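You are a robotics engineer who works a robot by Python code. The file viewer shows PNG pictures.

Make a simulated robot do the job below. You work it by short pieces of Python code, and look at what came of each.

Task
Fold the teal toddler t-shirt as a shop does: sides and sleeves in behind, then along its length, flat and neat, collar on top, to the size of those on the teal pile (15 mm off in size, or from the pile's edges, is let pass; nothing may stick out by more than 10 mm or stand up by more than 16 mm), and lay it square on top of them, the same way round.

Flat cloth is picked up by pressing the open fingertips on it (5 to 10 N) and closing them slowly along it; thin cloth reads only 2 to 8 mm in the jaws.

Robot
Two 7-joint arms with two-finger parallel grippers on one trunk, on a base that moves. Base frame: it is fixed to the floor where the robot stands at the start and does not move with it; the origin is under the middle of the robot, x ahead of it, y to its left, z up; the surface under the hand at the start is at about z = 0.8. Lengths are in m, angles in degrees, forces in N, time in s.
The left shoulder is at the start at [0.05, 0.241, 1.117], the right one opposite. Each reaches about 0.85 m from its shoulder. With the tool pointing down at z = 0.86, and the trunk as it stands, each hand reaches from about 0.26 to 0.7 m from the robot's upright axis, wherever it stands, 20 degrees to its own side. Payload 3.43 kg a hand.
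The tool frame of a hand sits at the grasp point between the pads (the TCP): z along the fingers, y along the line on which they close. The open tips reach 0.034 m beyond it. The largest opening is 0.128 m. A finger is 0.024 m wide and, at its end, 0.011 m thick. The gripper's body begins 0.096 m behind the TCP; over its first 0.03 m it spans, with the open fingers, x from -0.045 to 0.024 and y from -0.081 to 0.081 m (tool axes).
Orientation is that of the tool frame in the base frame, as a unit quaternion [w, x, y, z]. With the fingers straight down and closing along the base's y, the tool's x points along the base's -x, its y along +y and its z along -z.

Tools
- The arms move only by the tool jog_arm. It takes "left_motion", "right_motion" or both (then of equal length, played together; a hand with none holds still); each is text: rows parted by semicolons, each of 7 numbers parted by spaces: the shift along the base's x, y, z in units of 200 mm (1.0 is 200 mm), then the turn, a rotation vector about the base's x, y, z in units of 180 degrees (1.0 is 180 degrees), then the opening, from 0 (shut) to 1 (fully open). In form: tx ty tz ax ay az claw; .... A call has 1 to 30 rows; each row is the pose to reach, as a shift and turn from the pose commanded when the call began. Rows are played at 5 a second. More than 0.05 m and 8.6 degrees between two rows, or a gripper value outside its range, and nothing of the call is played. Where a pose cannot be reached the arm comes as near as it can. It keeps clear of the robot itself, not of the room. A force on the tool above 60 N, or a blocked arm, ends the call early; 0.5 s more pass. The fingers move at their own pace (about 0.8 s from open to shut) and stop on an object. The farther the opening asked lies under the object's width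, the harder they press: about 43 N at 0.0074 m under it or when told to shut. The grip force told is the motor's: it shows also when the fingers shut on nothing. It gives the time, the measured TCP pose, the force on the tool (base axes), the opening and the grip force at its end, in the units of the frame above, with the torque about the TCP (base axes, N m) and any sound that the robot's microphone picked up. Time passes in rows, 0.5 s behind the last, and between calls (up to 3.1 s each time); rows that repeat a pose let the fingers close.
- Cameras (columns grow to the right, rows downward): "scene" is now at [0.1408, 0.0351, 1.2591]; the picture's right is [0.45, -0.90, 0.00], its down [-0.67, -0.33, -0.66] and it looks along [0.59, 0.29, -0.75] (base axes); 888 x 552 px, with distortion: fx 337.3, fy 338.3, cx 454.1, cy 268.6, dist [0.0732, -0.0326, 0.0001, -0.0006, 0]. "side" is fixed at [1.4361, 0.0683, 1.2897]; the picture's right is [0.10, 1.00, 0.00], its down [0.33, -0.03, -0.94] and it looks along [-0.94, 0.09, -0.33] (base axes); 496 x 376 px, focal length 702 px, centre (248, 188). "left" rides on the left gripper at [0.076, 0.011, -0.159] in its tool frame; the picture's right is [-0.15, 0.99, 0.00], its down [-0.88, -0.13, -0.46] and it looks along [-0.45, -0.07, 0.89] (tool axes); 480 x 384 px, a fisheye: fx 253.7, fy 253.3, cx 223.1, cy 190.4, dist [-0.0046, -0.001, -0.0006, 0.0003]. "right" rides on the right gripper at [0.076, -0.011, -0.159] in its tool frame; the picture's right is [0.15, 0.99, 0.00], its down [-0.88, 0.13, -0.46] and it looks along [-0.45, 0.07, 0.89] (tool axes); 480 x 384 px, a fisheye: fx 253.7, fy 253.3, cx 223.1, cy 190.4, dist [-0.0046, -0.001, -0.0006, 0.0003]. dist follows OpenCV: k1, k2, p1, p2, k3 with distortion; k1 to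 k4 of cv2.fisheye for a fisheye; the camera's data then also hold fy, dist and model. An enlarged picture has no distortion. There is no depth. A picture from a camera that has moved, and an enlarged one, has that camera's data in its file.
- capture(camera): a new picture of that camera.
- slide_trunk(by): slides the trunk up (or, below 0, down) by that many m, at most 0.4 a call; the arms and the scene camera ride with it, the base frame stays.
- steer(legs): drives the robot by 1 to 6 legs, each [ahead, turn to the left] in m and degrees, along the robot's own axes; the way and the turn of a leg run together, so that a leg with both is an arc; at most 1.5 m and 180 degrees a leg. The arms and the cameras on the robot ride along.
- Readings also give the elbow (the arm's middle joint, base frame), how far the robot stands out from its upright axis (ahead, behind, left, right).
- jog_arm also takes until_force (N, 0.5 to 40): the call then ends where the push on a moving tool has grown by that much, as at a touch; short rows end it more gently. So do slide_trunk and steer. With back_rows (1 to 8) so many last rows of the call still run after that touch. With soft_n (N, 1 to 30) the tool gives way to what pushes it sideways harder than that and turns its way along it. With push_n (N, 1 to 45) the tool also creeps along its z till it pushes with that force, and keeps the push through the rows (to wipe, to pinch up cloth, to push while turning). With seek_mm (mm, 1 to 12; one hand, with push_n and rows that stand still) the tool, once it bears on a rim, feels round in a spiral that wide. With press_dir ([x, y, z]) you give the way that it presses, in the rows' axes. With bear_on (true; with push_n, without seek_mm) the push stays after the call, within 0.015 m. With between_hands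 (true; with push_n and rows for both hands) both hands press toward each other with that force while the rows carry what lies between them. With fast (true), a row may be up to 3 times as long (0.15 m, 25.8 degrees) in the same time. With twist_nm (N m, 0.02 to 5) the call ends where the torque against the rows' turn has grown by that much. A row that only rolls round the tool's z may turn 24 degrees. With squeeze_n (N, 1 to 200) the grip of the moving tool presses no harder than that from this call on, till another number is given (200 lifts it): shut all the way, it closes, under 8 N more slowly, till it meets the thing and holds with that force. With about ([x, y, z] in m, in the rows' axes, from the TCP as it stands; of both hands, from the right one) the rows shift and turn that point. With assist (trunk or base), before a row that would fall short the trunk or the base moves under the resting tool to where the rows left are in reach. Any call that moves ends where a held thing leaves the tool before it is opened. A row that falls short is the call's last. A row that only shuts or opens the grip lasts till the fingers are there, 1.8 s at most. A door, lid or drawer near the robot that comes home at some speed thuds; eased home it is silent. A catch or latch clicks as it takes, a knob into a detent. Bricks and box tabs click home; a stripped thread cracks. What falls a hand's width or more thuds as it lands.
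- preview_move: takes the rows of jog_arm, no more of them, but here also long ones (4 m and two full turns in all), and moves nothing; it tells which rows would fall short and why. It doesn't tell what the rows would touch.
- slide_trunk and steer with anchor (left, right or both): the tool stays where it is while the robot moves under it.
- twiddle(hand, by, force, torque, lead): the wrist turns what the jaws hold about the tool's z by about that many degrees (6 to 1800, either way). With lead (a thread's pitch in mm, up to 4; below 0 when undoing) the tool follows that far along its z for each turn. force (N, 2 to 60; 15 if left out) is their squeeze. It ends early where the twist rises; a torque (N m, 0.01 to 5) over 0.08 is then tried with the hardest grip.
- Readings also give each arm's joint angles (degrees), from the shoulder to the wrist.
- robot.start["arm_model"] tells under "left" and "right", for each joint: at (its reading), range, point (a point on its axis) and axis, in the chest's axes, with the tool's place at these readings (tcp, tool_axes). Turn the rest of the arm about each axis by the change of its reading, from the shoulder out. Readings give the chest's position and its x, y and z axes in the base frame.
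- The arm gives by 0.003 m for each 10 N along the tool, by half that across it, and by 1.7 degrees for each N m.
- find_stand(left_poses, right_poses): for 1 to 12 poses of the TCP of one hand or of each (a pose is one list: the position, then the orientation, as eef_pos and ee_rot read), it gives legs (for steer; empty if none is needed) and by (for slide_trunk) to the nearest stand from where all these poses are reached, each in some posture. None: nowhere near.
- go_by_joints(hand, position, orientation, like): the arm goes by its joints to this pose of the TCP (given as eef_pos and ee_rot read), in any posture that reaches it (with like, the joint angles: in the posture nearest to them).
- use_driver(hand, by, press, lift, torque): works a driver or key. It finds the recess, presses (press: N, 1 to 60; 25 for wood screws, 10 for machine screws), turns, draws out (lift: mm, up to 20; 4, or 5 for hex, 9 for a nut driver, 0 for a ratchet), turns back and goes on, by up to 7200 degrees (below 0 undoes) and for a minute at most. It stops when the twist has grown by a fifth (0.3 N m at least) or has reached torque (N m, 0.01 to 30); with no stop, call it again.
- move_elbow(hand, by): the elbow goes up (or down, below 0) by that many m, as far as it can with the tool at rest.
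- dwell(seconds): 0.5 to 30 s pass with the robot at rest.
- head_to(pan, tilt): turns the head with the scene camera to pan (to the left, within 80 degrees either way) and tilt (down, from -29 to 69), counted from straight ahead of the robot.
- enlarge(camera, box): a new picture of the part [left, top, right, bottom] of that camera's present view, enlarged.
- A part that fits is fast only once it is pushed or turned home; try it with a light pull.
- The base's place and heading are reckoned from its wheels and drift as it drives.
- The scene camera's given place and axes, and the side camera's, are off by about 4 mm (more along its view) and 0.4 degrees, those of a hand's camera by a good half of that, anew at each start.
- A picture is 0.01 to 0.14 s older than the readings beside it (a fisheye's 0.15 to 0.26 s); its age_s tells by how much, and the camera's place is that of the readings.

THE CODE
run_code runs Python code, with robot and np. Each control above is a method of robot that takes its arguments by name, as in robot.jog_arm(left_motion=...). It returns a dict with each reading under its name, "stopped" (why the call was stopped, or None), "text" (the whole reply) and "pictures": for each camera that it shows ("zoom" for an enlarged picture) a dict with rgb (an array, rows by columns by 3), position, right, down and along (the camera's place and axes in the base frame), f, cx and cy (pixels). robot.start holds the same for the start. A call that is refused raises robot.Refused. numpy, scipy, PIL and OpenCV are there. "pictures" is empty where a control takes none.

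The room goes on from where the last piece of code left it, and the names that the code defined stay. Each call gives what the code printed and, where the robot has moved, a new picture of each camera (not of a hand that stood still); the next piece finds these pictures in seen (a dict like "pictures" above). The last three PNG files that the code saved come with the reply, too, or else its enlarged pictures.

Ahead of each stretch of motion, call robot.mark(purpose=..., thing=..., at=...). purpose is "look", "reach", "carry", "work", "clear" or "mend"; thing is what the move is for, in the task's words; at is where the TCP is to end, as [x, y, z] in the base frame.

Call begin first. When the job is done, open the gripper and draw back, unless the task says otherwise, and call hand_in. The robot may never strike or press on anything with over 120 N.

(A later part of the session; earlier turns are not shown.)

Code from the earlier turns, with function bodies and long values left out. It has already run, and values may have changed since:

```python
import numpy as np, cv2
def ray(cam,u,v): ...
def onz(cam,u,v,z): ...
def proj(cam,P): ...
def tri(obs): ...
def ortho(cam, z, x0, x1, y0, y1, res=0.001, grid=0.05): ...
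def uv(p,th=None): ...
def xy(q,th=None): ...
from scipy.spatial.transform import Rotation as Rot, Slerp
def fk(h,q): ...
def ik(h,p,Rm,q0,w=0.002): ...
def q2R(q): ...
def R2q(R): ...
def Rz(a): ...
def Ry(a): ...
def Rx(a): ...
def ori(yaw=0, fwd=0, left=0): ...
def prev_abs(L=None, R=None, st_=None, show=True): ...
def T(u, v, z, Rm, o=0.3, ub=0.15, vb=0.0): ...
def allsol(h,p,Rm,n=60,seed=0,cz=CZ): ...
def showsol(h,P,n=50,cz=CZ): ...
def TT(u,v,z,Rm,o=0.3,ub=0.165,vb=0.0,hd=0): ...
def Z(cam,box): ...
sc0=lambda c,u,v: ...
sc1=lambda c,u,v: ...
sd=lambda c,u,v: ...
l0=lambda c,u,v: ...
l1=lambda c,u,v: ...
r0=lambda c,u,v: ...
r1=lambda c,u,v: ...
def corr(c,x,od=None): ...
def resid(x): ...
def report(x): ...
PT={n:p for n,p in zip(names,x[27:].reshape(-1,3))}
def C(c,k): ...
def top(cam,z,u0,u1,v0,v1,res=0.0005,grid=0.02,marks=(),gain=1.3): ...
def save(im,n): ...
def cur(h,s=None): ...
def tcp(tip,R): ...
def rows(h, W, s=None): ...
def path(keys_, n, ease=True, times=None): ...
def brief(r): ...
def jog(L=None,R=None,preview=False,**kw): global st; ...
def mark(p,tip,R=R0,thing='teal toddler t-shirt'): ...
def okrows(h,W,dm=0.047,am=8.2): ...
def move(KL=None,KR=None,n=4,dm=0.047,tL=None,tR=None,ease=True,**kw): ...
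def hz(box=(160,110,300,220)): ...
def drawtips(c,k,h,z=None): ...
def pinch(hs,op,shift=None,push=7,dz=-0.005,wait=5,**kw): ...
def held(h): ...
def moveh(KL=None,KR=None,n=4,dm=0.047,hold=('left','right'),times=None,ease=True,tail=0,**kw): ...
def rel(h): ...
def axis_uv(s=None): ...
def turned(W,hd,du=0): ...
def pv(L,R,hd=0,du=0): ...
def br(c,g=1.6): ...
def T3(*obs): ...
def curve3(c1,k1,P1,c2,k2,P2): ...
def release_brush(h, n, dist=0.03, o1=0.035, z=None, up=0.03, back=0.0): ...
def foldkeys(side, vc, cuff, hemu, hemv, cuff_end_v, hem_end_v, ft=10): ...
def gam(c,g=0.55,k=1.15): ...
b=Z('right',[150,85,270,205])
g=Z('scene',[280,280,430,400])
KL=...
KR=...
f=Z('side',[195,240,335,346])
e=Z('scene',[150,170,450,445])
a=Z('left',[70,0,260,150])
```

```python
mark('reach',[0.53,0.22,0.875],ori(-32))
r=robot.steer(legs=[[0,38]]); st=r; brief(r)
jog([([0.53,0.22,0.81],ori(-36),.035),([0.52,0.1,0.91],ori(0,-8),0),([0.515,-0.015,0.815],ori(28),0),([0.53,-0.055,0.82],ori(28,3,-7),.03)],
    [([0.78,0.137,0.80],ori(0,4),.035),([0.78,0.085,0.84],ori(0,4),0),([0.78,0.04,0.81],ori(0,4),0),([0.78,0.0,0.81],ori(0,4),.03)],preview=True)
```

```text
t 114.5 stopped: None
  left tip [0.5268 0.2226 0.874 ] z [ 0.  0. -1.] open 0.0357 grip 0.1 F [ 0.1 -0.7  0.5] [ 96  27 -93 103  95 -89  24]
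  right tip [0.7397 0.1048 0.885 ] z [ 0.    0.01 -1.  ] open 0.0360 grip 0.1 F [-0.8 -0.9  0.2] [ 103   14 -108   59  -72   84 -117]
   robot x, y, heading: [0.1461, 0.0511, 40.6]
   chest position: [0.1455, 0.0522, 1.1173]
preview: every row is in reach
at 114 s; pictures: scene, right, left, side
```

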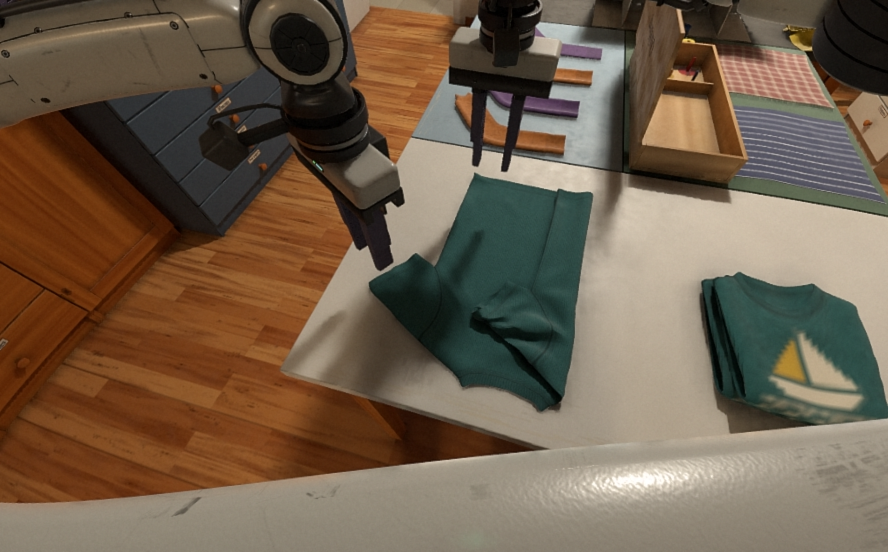

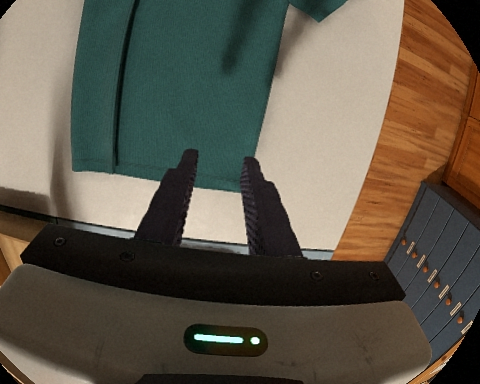

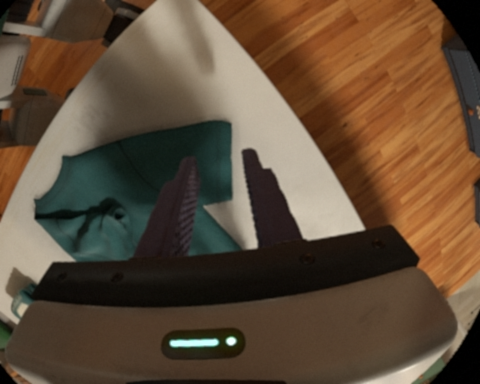

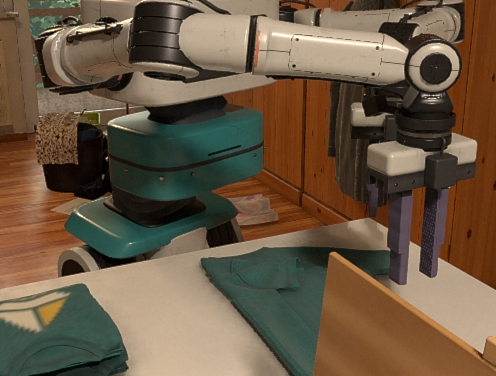

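```python
e=Z('scene',[270,160,620,425]); save(top(C(e,'scene'),0.805,0.36,0.83,-0.14,0.31,res=0.0005,gain=1.6,marks=[uv(PT['nearL'])]),'t')
print('cuff hi',T3((seen['scene'],'scene',369,285),(seen['left'],'left',231,123)),'lo',T3((seen['scene'],'scene',414,254),(seen['left'],'left',232,200)))
save(np.hstack([top(C(seen['left'],'left'),0.805,0.46,0.62,0.13,0.28,res=0.0004,grid=0.01,gain=1.9),top(C(seen['right'],'right'),0.805,0.68,0.84,-0.10,0.18,res=0.0004,grid=0.01,gain=1.5)]),'t2')
```

```text
cuff hi (array([0.518 , 0.2444, 0.7989]), [0.0004, 0.0004]) lo (array([0.5833, 0.1911, 0.8149]), [0.0011, 0.0011])
at 114 s; pictures: t.png, t2.png
```

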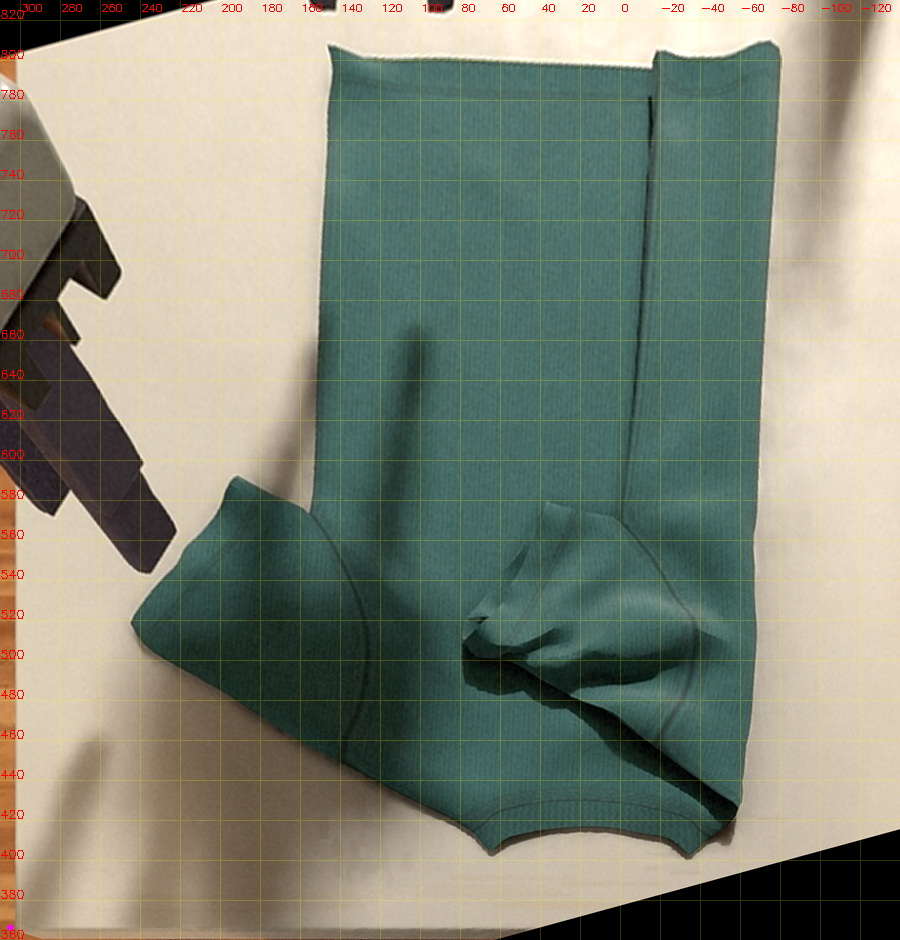

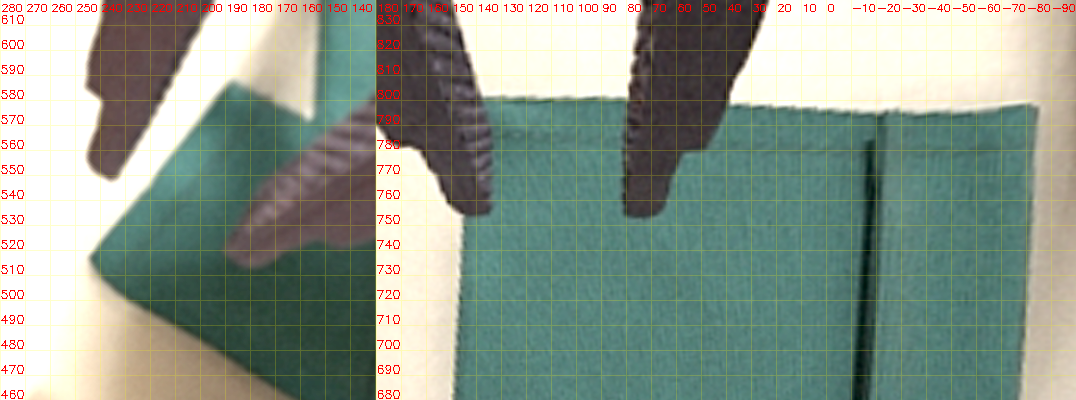

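```python
mark('reach',[0.519,0.211,0.802],ori(-39))
r=moveh([([0.527,0.2215,0.84],ori(-37),0.035),([0.527,0.221,0.812],ori(-39),0.035)],[([0.775,0.13,0.84],ori(-2,4),0.035),([0.782,0.134,0.812],ori(-2,4),0.035)],n=7,hold=())
a,b=hz(); save(np.hstack([drawtips(a,'left','left',0.803),drawtips(b,'right','right',0.803)]),'h')
```

```text
rows 7
t 116.3 stopped: None
  left tip [0.5268 0.2207 0.8116] z [-0.  0. -1.] open 0.0357 grip 0.0 F [-1.   1.1  0.7] [ 90  26 -96 103  88 -84  17]
  right tip [0.782  0.1342 0.812 ] z [ 0.07 -0.   -1.  ] open 0.0360 grip 0.0 F [ 0.3 -0.2  0.2] [  93    3 -110   39  -76   78 -123]
   left joints allow a turn about the tool's z of: [180.0, -150.0]
   right joints allow a turn about the tool's z of: [300.0, -50.0]
   robot x, y, heading: [0.1461, 0.0511, 40.6]
   chest position: [0.1456, 0.0521, 1.1173]
at 116 s; pictures: scene, right, left, side, h.png
```

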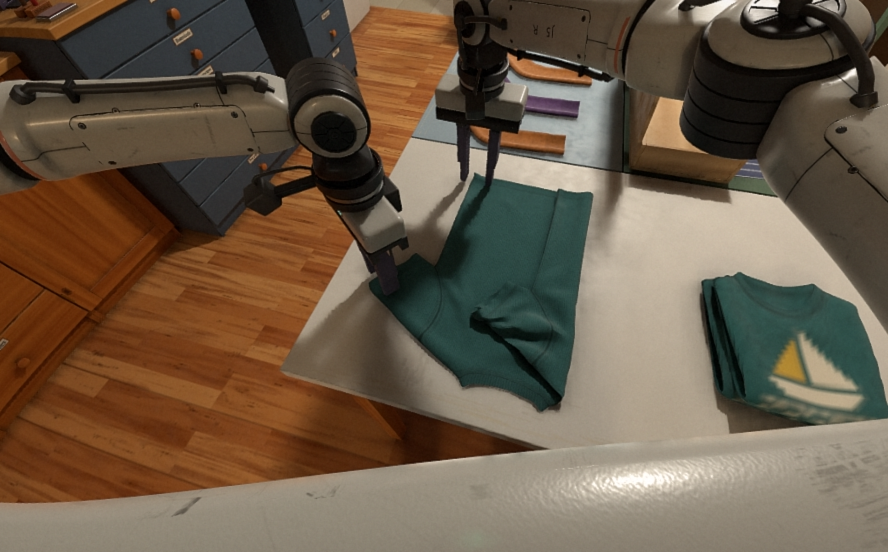

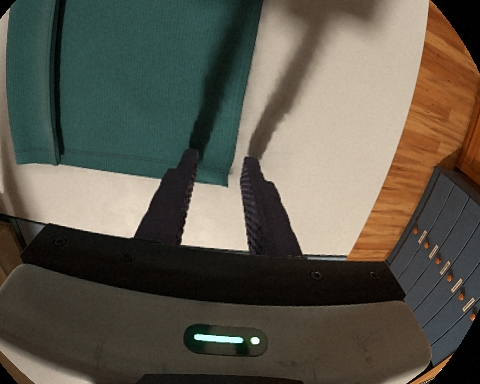

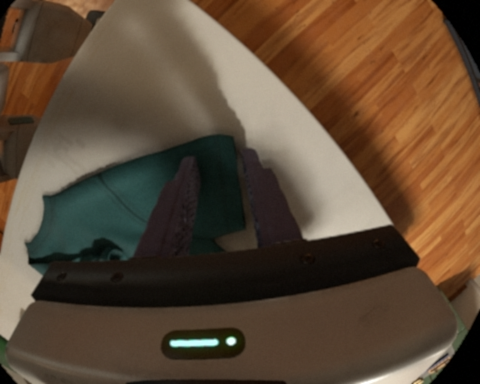

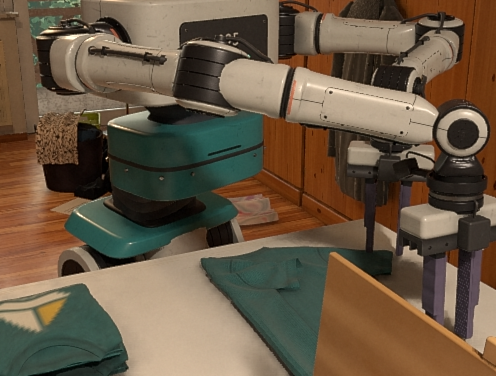

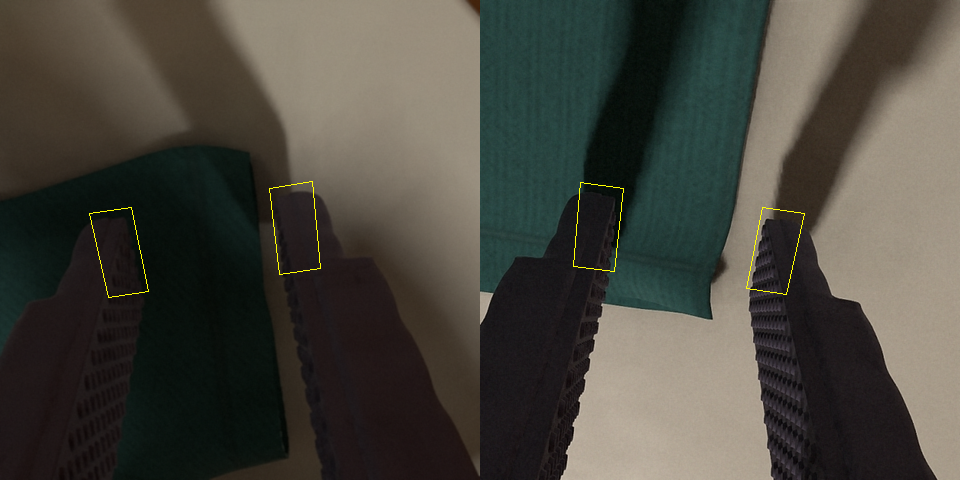

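```python
r=pinch(['left','right'],0.035,shift={'left':[-0.008,-0.010,0],'right':[0,-0.013,0]},wait=4,press_dir=[0,0,-1])
a,b=hz((140,80,300,220)); save(np.hstack([gam(a,0.7),gam(b,0.7)]),'h')
e=Z('scene',[270,160,620,425]); save(top(C(e,'scene'),0.805,0.36,0.83,-0.14,0.31,res=0.0005,gain=1.6),'t')
```

```text
t 118.7 stopped: None
  left tip [0.52   0.2118 0.8021] z [ 0. -0. -1.] open 0.0036 grip 42.5 F [1.4 1.2 7.6] [ 88  26 -96 104  87 -83  19]
  right tip [0.7816 0.1231 0.8032] z [ 0.07  0.   -1.  ] open 0.0033 grip 5.8 F [-0.1  2.   7.4] [  93    6 -110   43  -77   76 -122]
   left joints allow a turn about the tool's z of: [190.0, -150.0]
   right joints allow a turn about the tool's z of: [300.0, -50.0]
   robot x, y, heading: [0.1461, 0.0511, 40.6]
   chest position: [0.1447, 0.0518, 1.1174]
at 119 s; pictures: scene, right, left, side, h.png, t.png
```

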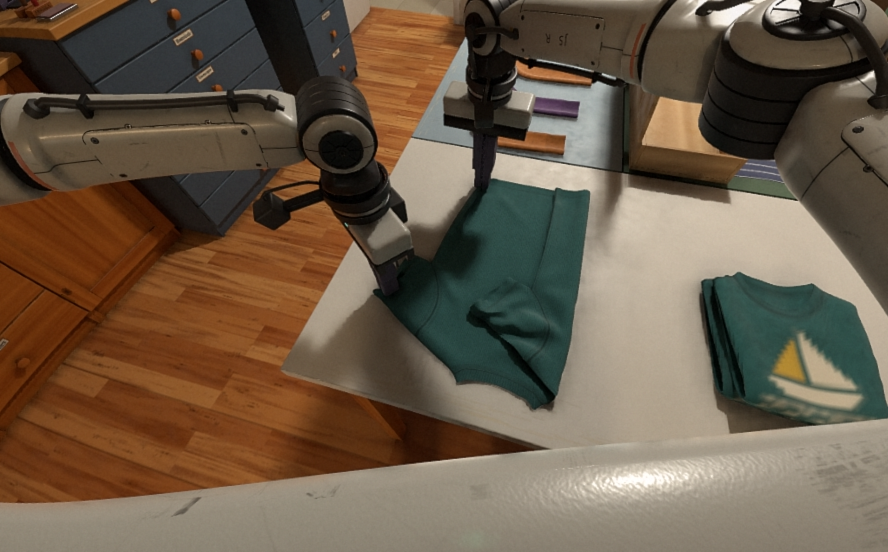

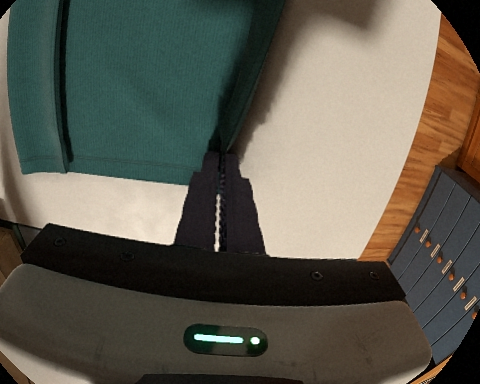

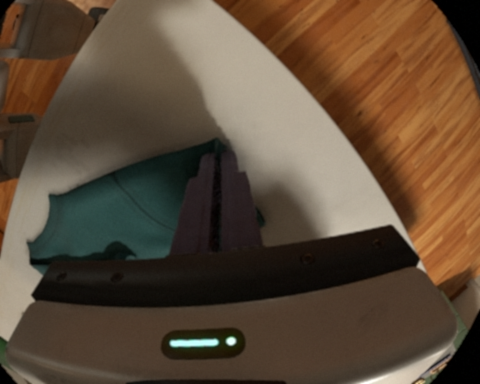

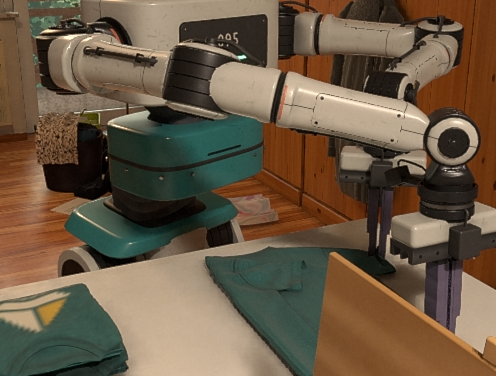

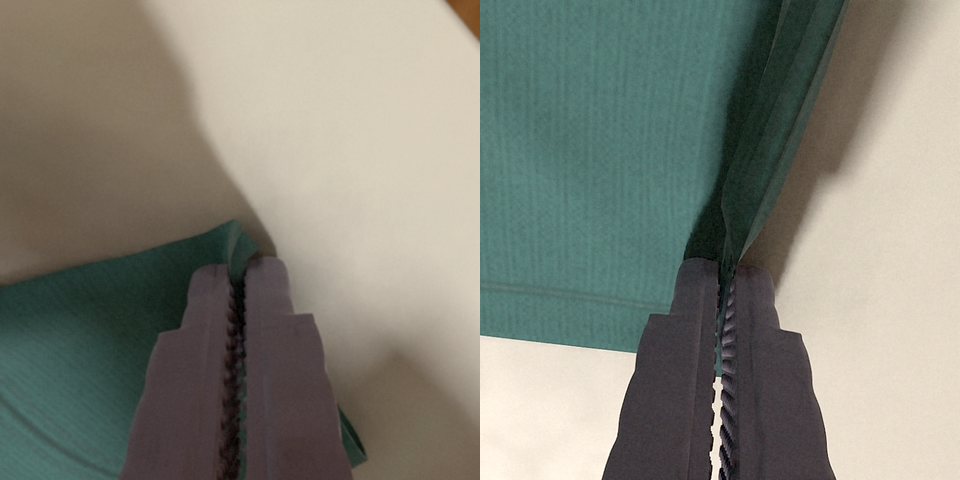

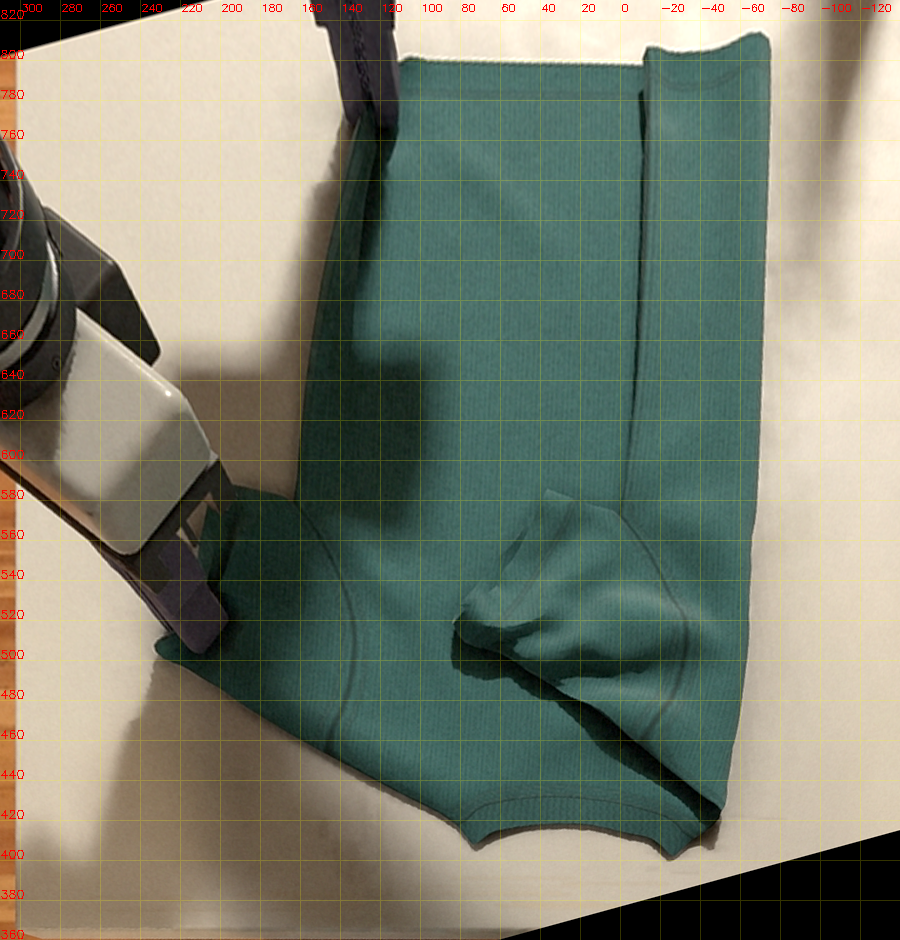

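```python
KL=[([0.519,0.203,0.832],ori(-34,-2),0),([0.517,0.168,0.875],ori(-20,-6),0),([0.515,0.105,0.905],ori(-2,-8),0),([0.513,0.045,0.872],ori(20,-3),0),([0.511,0.012,0.82],ori(33,0),0)]
KR=[([0.782,0.120,0.813],ori(-2,4),0),([0.7815,0.110,0.826],ori(-2,4),0),([0.781,0.092,0.835],ori(-3,4),0),([0.780,0.072,0.826],ori(-4,4),0),([0.779,0.059,0.811],ori(-4,4),0)]
jog(KL,KR,preview=True)
mark('work',[0.511,0.012,0.82],ori(33))
r=moveh(KL,KR,n=20,times=[0,0.7,1.6,2.8,4,5])
e=Z('scene',[380,160,640,425]); save(top(C(e,'scene'),0.808,0.36,0.83,-0.14,0.2,res=0.0005,gain=1.7),'t')
save(np.hstack([top(C(seen['left'],'left'),0.808,0.38,0.62,-0.10,0.16,res=0.0005,grid=0.01,gain=1.9),top(C(seen['right'],'right'),0.808,0.59,0.83,-0.10,0.16,res=0.0005,grid=0.01,gain=1.5)[:480]]),'t2')
```

```text
preview: every row is in reach
rows 20
t 123.4 stopped: None
  left tip [0.5097 0.0107 0.8161] z [-0. -0. -1.] open 0.0036 grip 43.1 F [-0.2  0.7  0.1] [ 94  -7 -99  90  94 -81 109]
  right tip [0.7797 0.057  0.8073] z [ 0.07 -0.   -1.  ] open 0.0033 grip 5.7 F [ 1.1 -1.8  2.4] [  96   19 -111   61  -79   75 -116]
   left joints allow a turn about the tool's z of: [280.0, -60.0]
   right joints allow a turn about the tool's z of: [290.0, -50.0]
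   robot x, y, heading: [0.1461, 0.0511, 40.6]
   chest position: [0.1454, 0.0521, 1.1177]
at 123 s; pictures: scene, right, left, side, t.png, t2.png
```

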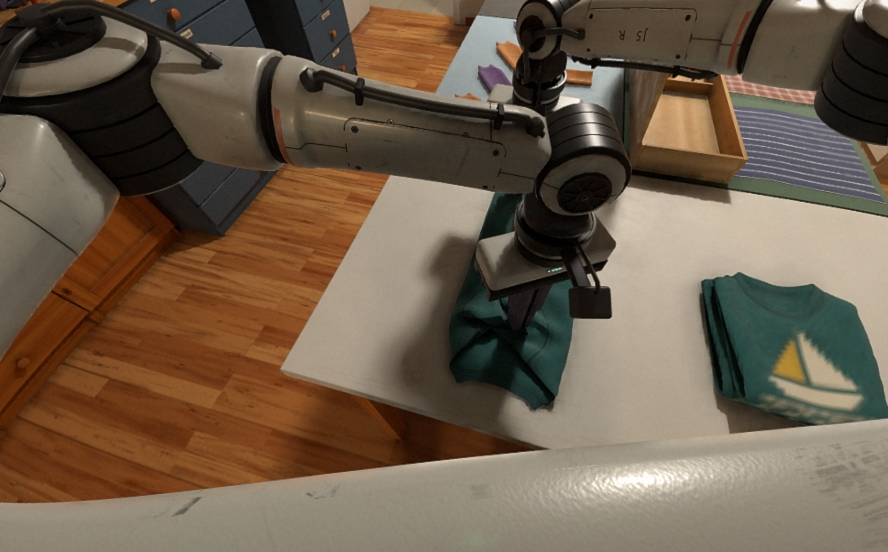

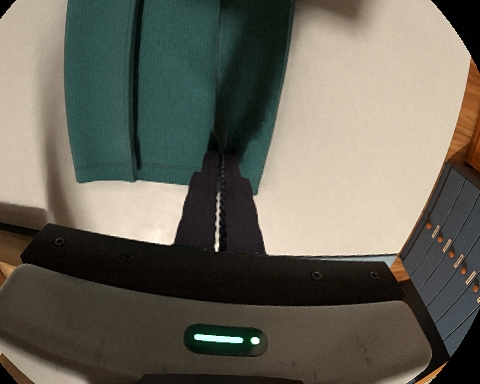

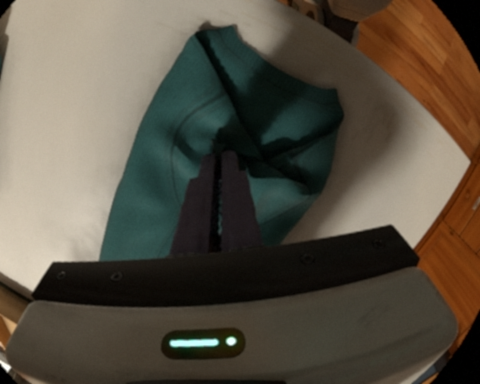

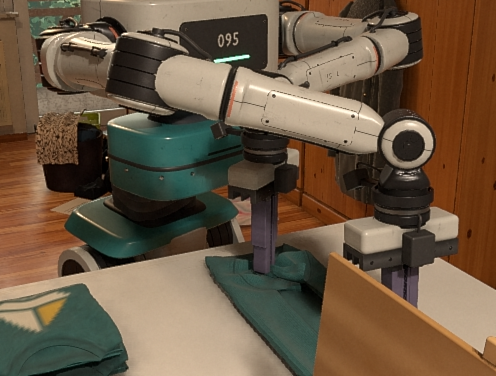

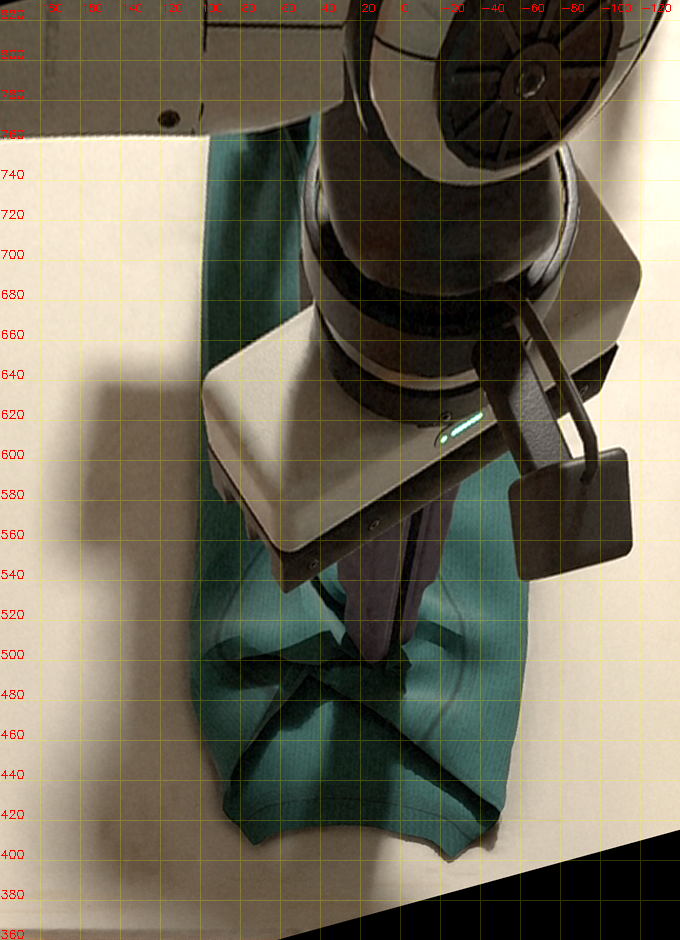

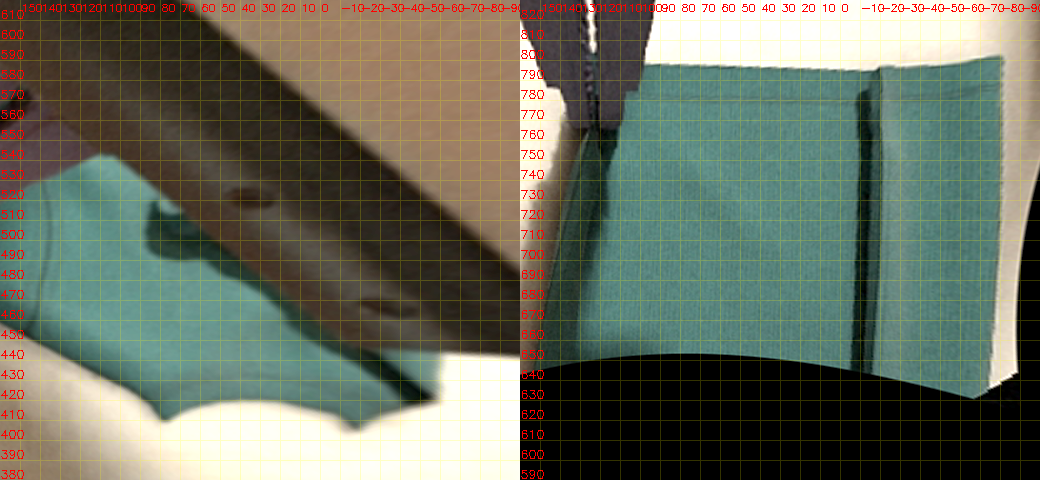

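```python
a=Z('left',[150,15,360,250]); g=Z('scene',[435,290,590,420]); f=Z('side',[195,230,345,340])
save(gam(a,0.6,1.3),'h'); save(gam(g,0.6,1.3),'g'); save(gam(f,0.6,1.2),'s')
```

```text
at 123 s; pictures: h.png, g.png, s.png
```

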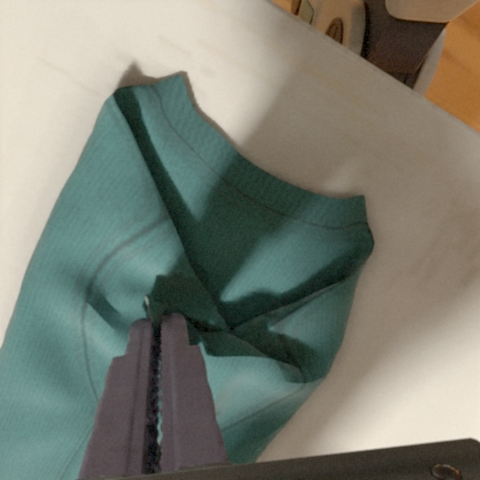

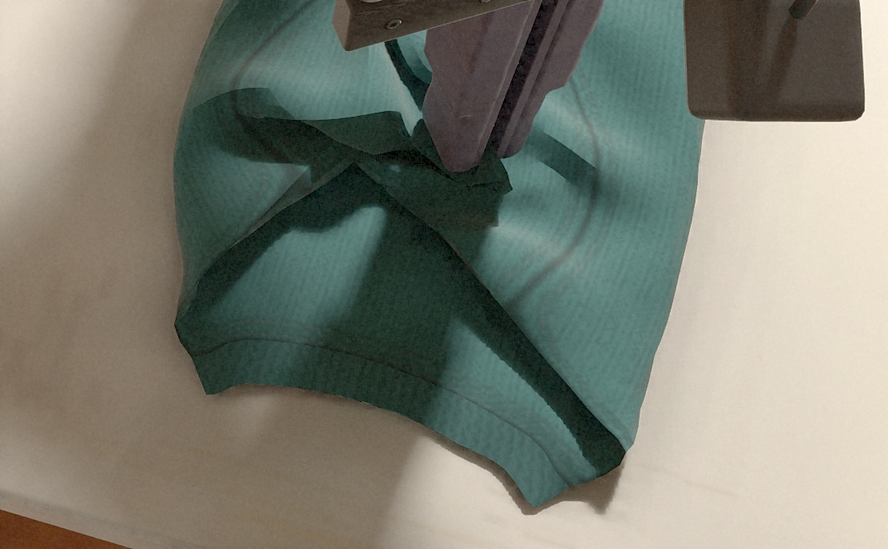

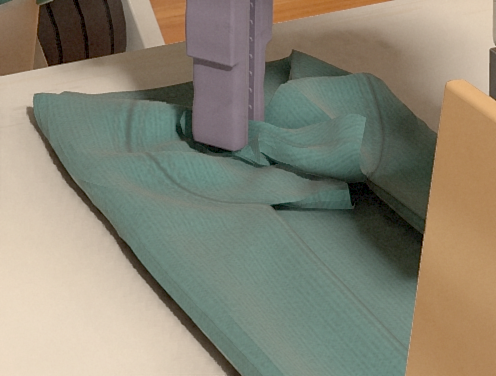

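```python
def lean(W,n,amax):
    ax=np.array([n[1],-n[0],0.]); ax/=np.linalg.norm(ax); out=[]
    for i,(p,R,o) in enumerate(W):
        a_=min(amax,i*1.0); out.append((p+[0,0,(o/2+0.011)*np.sin(np.radians(a_))],Rot.from_rotvec(np.radians(a_)*ax).as_matrix()@R,o))
    return out
nl=(0.545,-0.84)
L=release_brush('left',nl,dist=0.024,o1=0.03,z=0.812,up=0.045,back=-0.007)
Rr=release_brush('right',(-0.05,-1),dist=0.024,o1=0.03,z=0.809,up=0.05,back=-0.005)
L=lean(L,nl,5)
jog(L,Rr,preview=True)
mark('clear',L[-1][0],L[-1][1])
r=jog(L,Rr)
a=Z('left',[150,15,380,250]); g=Z('scene',[435,270,600,420]); f=Z('side',[195,230,345,340])
save(gam(a,0.6,1.3),'h'); save(gam(g,0.6,1.3),'g'); save(gam(f,0.6,1.2),'s')
```

```text
preview: every row is in reach
t 125.9 stopped: None
  left tip [ 0.5376 -0.0307  0.8596] z [ 0.04 -0.08 -1.  ] open 0.0297 grip 0.0 F [-0.5  0.7 -0.5] [ 96 -11 -94  84  95 -81 107]
  right tip [0.7769 0.0098 0.8585] z [ 0.07 -0.   -1.  ] open 0.0294 grip 0.1 F [0.5 1.1 0.1] [ 102   29 -110   71  -79   79 -116]
   left joints allow a turn about the tool's z of: [280.0, -60.0]
   right joints allow a turn about the tool's z of: [300.0, -50.0]
   robot x, y, heading: [0.1461, 0.0511, 40.6]
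   chest position: [0.1457, 0.0522, 1.1176]
at 126 s; pictures: scene, right, left, side, h.png, g.png, s.png
```

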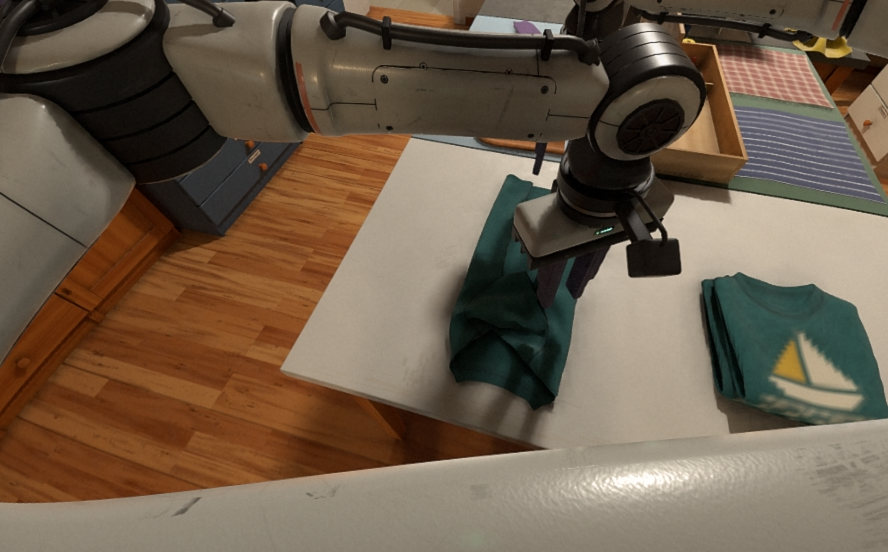

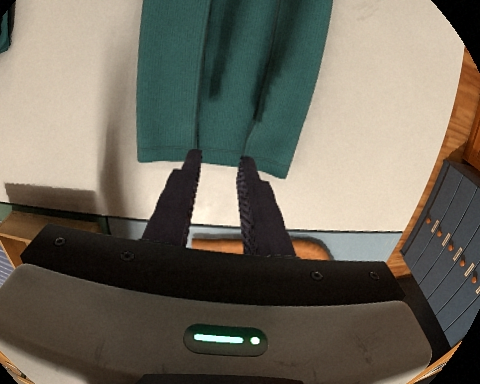

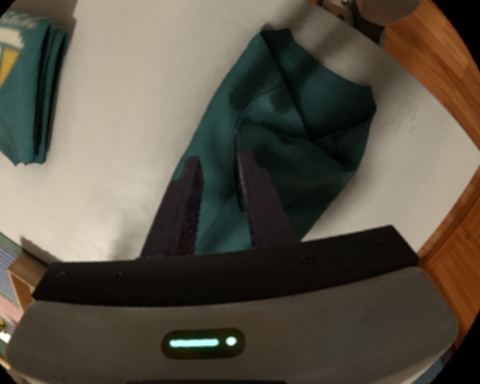

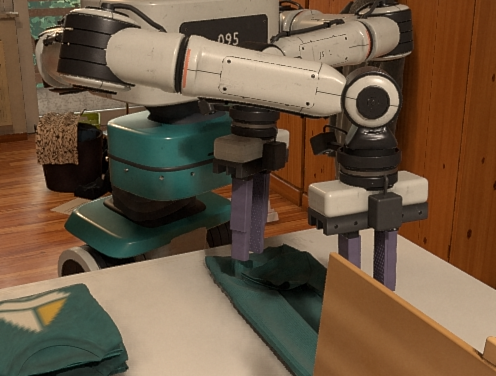

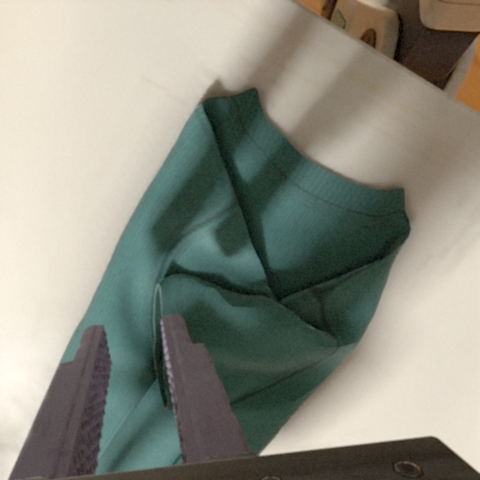

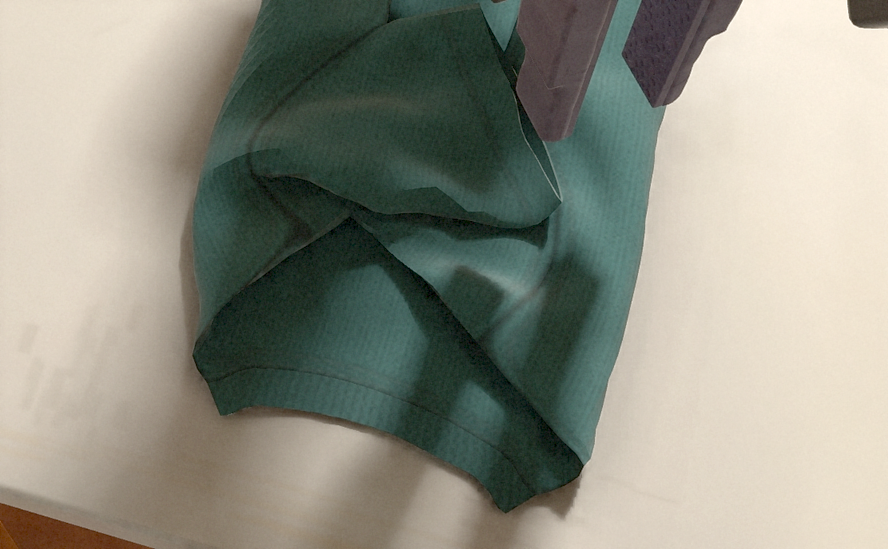

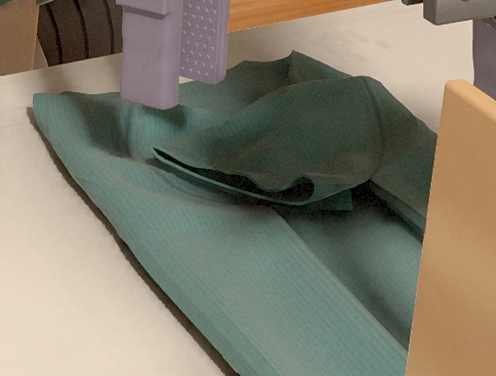

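```python
print('hump',T3((f,'side',366,77),(g,'scene',252,160),(a,'left',340,347)))
print('cuff hi',T3((f,'side',154,150),(g,'scene',562,202),(a,'left',159,284)))
print('cuff lo',T3((f,'side',312,190),(g,'scene',481,5)))
print('L shoulder corner',T3((f,'side',294,51),(g,'scene',196,348),(a,'left',409,226)))
print('R shoulder corner',T3((f,'side',35,95),(g,'scene',585,462),(a,'left',203,100)))
print('seam top',T3((g,'scene',308,237),(a,'left',314,291)))
print('cross',T3((g,'scene',352,215),(a,'left',278,298)))
print('pit',T3((f,'side',371,179),(g,'scene',388,22)))
save(np.hstack([top(C(g,'scene'),0.815,0.39,0.62,-0.08,0.13,res=0.00045,grid=0.01,gain=2.3),top(C(seen['left'],'left'),0.815,0.39,0.62,-0.08,0.13,res=0.00045,grid=0.01,gain=2.3)]),'t')
save(top(C(seen['right'],'right'),0.808,0.62,0.83,-0.12,0.14,res=0.0004,grid=0.01,gain=1.6),'t2')
```

```text
hump (array([0.4981, 0.0881, 0.8274]), [0.0029, 0.0037, 0.0009])
cuff hi (array([ 0.5134, -0.0288,  0.8212]), [0.0012, 0.0015, 0.0003])
cuff lo (array([0.5883, 0.0126, 0.8268]), [0.0002, 0.0002])
L shoulder corner (array([0.4263, 0.0879, 0.8118]), [0.0031, 0.0007, 0.0028])
R shoulder corner (array([ 0.4221, -0.0489,  0.8148]), [0.0007, 0.0008, 0.001])
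seam top (array([0.4772, 0.0586, 0.8156]), [0.0007, 0.0007])
cross (array([0.4914, 0.0441, 0.8111]), [0.0002, 0.0002])
pit (array([0.5763, 0.0482, 0.8184]), [0.0009, 0.0009])
at 126 s; pictures: t.png, t2.png
```

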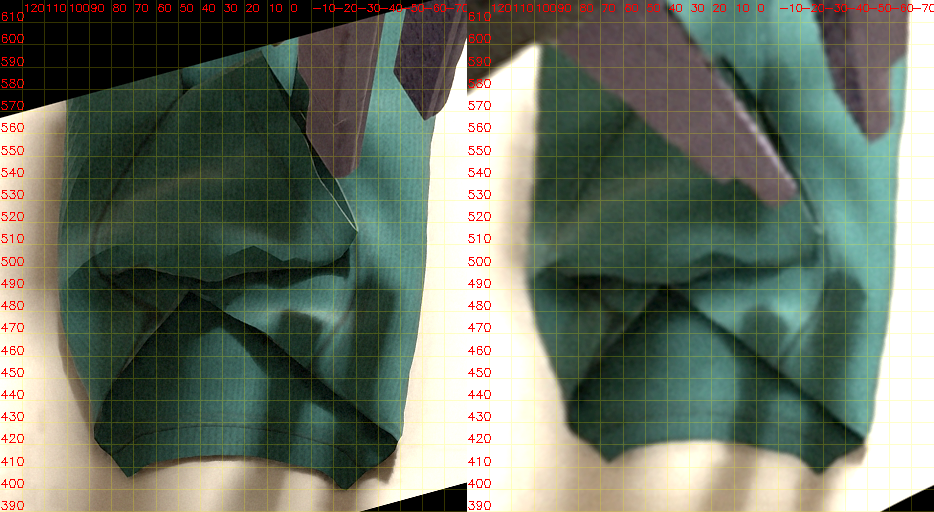

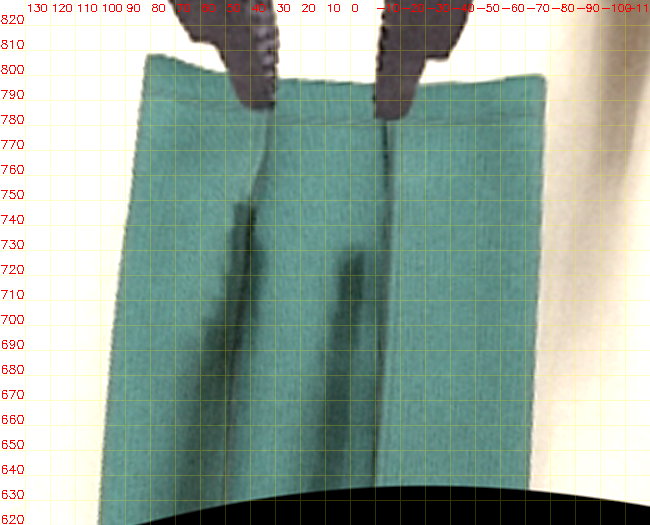

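```python
KL=[([0.49,0.04,0.862],ori(28),0.014),([0.467,0.074,0.845],ori(20),0.0),([0.466,0.075,0.822],ori(20),0.0)]
KR=[([0.78,0.004,0.85],ori(-3,3),0.11),([0.781,0.003,0.83],ori(-3,3),0.128),([0.781,0.003,0.811],ori(-3,3),0.128)]
jog(KL+[([0.444,0.084,0.805],ori(20),0)],KR+KR[-1:],preview=True)
mark('mend',[0.444,0.084,0.806],ori(20))
r=moveh(KL,KR,n=9,hold=(),times=[0,1,2,3])
p,R,o=cur('right'); r=jog(None,[(p-[0,0,0.004],R,0.128)]*4,push_n=8,press_dir=[0,0,-1])
r=moveh([([0.466,0.075,0.8065],ori(20),0.0),([0.455,0.080,0.806],ori(20),0.0),([0.443,0.085,0.806],ori(20),0.0)],None,n=9,hold=('left',),times=[0,3,6,9],ease=False)
a=Z('left',[120,60,330,250]); f=Z('side',[195,230,345,340])
save(gam(a,0.6,1.3),'h'); save(gam(f,0.6,1.2),'s')
```

```text
preview: every row is in reach
rows 9
t 128.1 stopped: None
  left tip [0.4654 0.0753 0.8216] z [ 0.  0. -1.] open 0.0000 grip 33.1 F [-0.2 -0.5 -0.2] [ 95   6 -99 109  92 -80 102]
  right tip [0.7808 0.0025 0.811 ] z [ 0.06 -0.01 -1.  ] open 0.1278 grip 0.0 F [-0.6 -1.8  0.2] [  98   28 -113   69  -79   74 -118]
   left joints allow a turn about the tool's z of: [270.0, -70.0]
   right joints allow a turn about the tool's z of: [300.0, -50.0]
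   robot x, y, heading: [0.1461, 0.0511, 40.6]
   chest position: [0.1456, 0.0521, 1.1174]
t 129.1 stopped: None
  left tip [0.4649 0.0753 0.822 ] z [ 0.  0. -1.] open 0.0000 grip 33.0 F [-0.4 -0.4  0. ] [ 95   6 -99 109  92 -80 102]
  right tip [0.7811 0.0031 0.8048] z [ 0.06 -0.   -1.  ] open 0.1278 grip 0.3 F [-1.7 -2.1  8.6] [  98   28 -113   68  -79   73 -118]
   right joints allow a turn about the tool's z of: [300.0, -50.0]
   robot x, y, heading: [0.1461, 0.051, 40.6]
   chest position: [0.1449, 0.0517, 1.1175]
rows 9
t 131.2 stopped: None
  left tip [0.4429 0.0851 0.8067] z [-0.  0. -1.] open 0.0000 grip 33.5 F [-0.4  1.  -0.3] [  94    9 -101  114   89  -79  104]
  right tip [0.7812 0.0031 0.8048] z [ 0.06 -0.   -1.  ] open 0.1278 grip 0.3 F [-1.6 -2.2  8.3] [  98   28 -113   68  -79   73 -118]
   left joints allow a turn about the tool's z of: [270.0, -60.0]
   robot x, y, heading: [0.1461, 0.0511, 40.6]
   chest position: [0.1449, 0.0518, 1.1174]
at 131 s; pictures: scene, right, left, side, h.png, s.png
```

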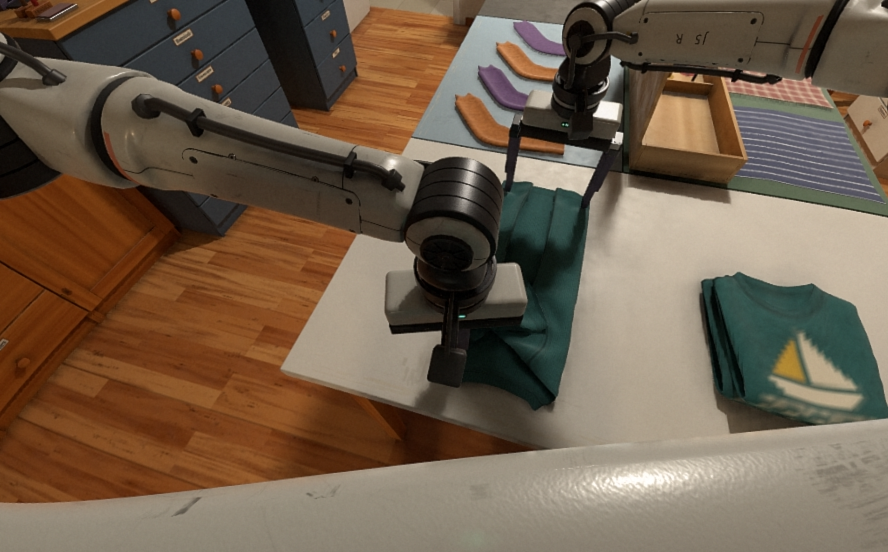

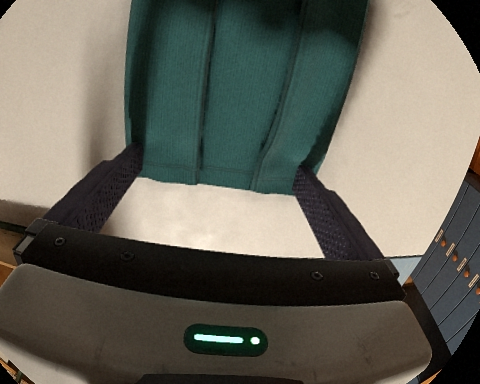

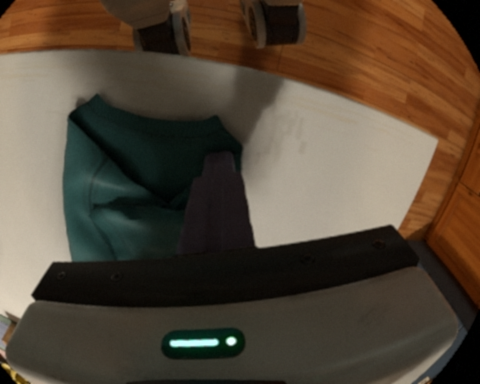

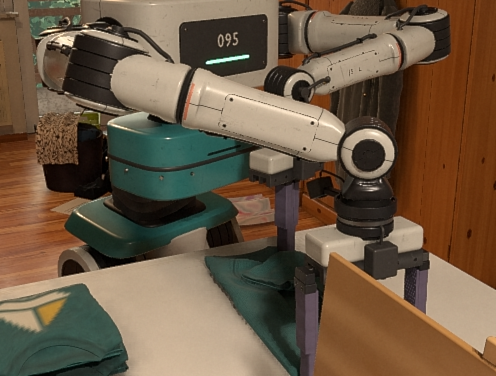

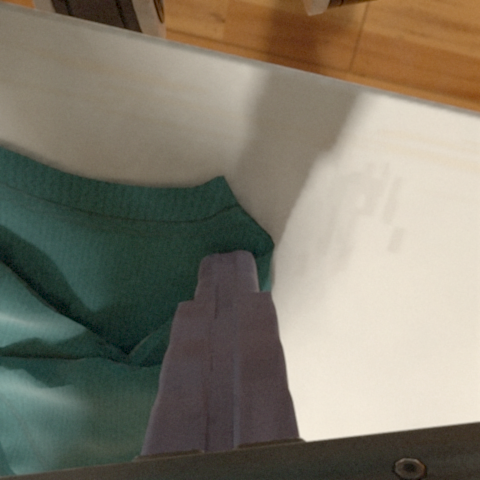

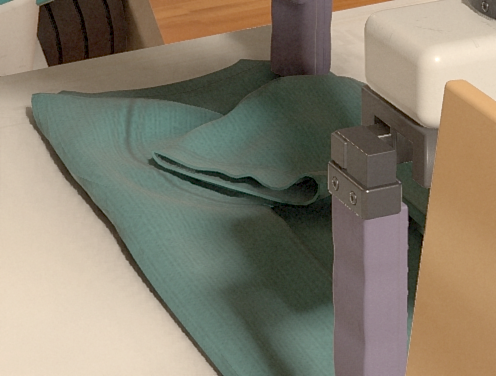

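```python
print('corner',uv(onz(C(a,'left'),273,243,0.805)),'tip',uv(onz(C(a,'left'),221,177,0.803)),'cross',uv(onz(C(a,'left'),130,357,0.811)))
p,R,o=cur('left'); r=jog([(p-[0,0,0.002],R,0.0)]*3,None,push_n=6)
mark('mend',[0.56,0.05,0.87],ori(0))
r=moveh([([0.443,0.085,0.83],ori(20),0.01),([0.50,0.075,0.875],ori(8),0.06),([0.56,0.06,0.88],ori(-3),0.11)],None,n=8,hold=())
a=Z('left',[110,30,330,220]); f=Z('side',[195,230,345,340]); g=Z('scene',[435,290,600,420])
save(gam(a,0.6,1.3),'h'); save(gam(f,0.6,1.2),'s'); save(gam(g,0.6,1.3),'g')
```

```text
corner [0.4248 0.1001 0.805 ] tip [0.4037 0.0744 0.803 ] cross [0.4865 0.0493 0.811 ]
t 132.0 stopped: None
  left tip [0.4433 0.0847 0.8035] z [ 0. -0. -1.] open 0.0000 grip 33.7 F [-0.1  1.2  8.8] [  93    8 -101  114   89  -79  104]
  right tip [0.7811 0.0031 0.8048] z [ 0.06 -0.   -1.  ] open 0.1278 grip 0.5 F [-1.4 -2.1  8.1] [  98   28 -113   68  -79   73 -118]
   left joints allow a turn about the tool's z of: [270.0, -70.0]
   robot x, y, heading: [0.1461, 0.0511, 40.6]
   chest position: [0.1445, 0.0516, 1.1175]
rows 8
t 134.8 stopped: None
  left tip [0.5601 0.0605 0.8764] z [-0.  0. -1.] open 0.1098 grip 0.0 F [-0.8  0.2 -0.9] [ 97  -2 -93  84  98 -88  62]
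  right tip [0.7813 0.0032 0.8048] z [ 0.06 -0.   -1.  ] open 0.1278 grip 0.1 F [-1.9 -2.   8.7] [  98   28 -113   68  -79   73 -118]
   left joints allow a turn about the tool's z of: [230.0, -110.0]
   robot x, y, heading: [0.1461, 0.0511, 40.6]
   chest position: [0.1449, 0.0518, 1.1183]
at 135 s; pictures: scene, left, side, h.png, s.png, g.png
```

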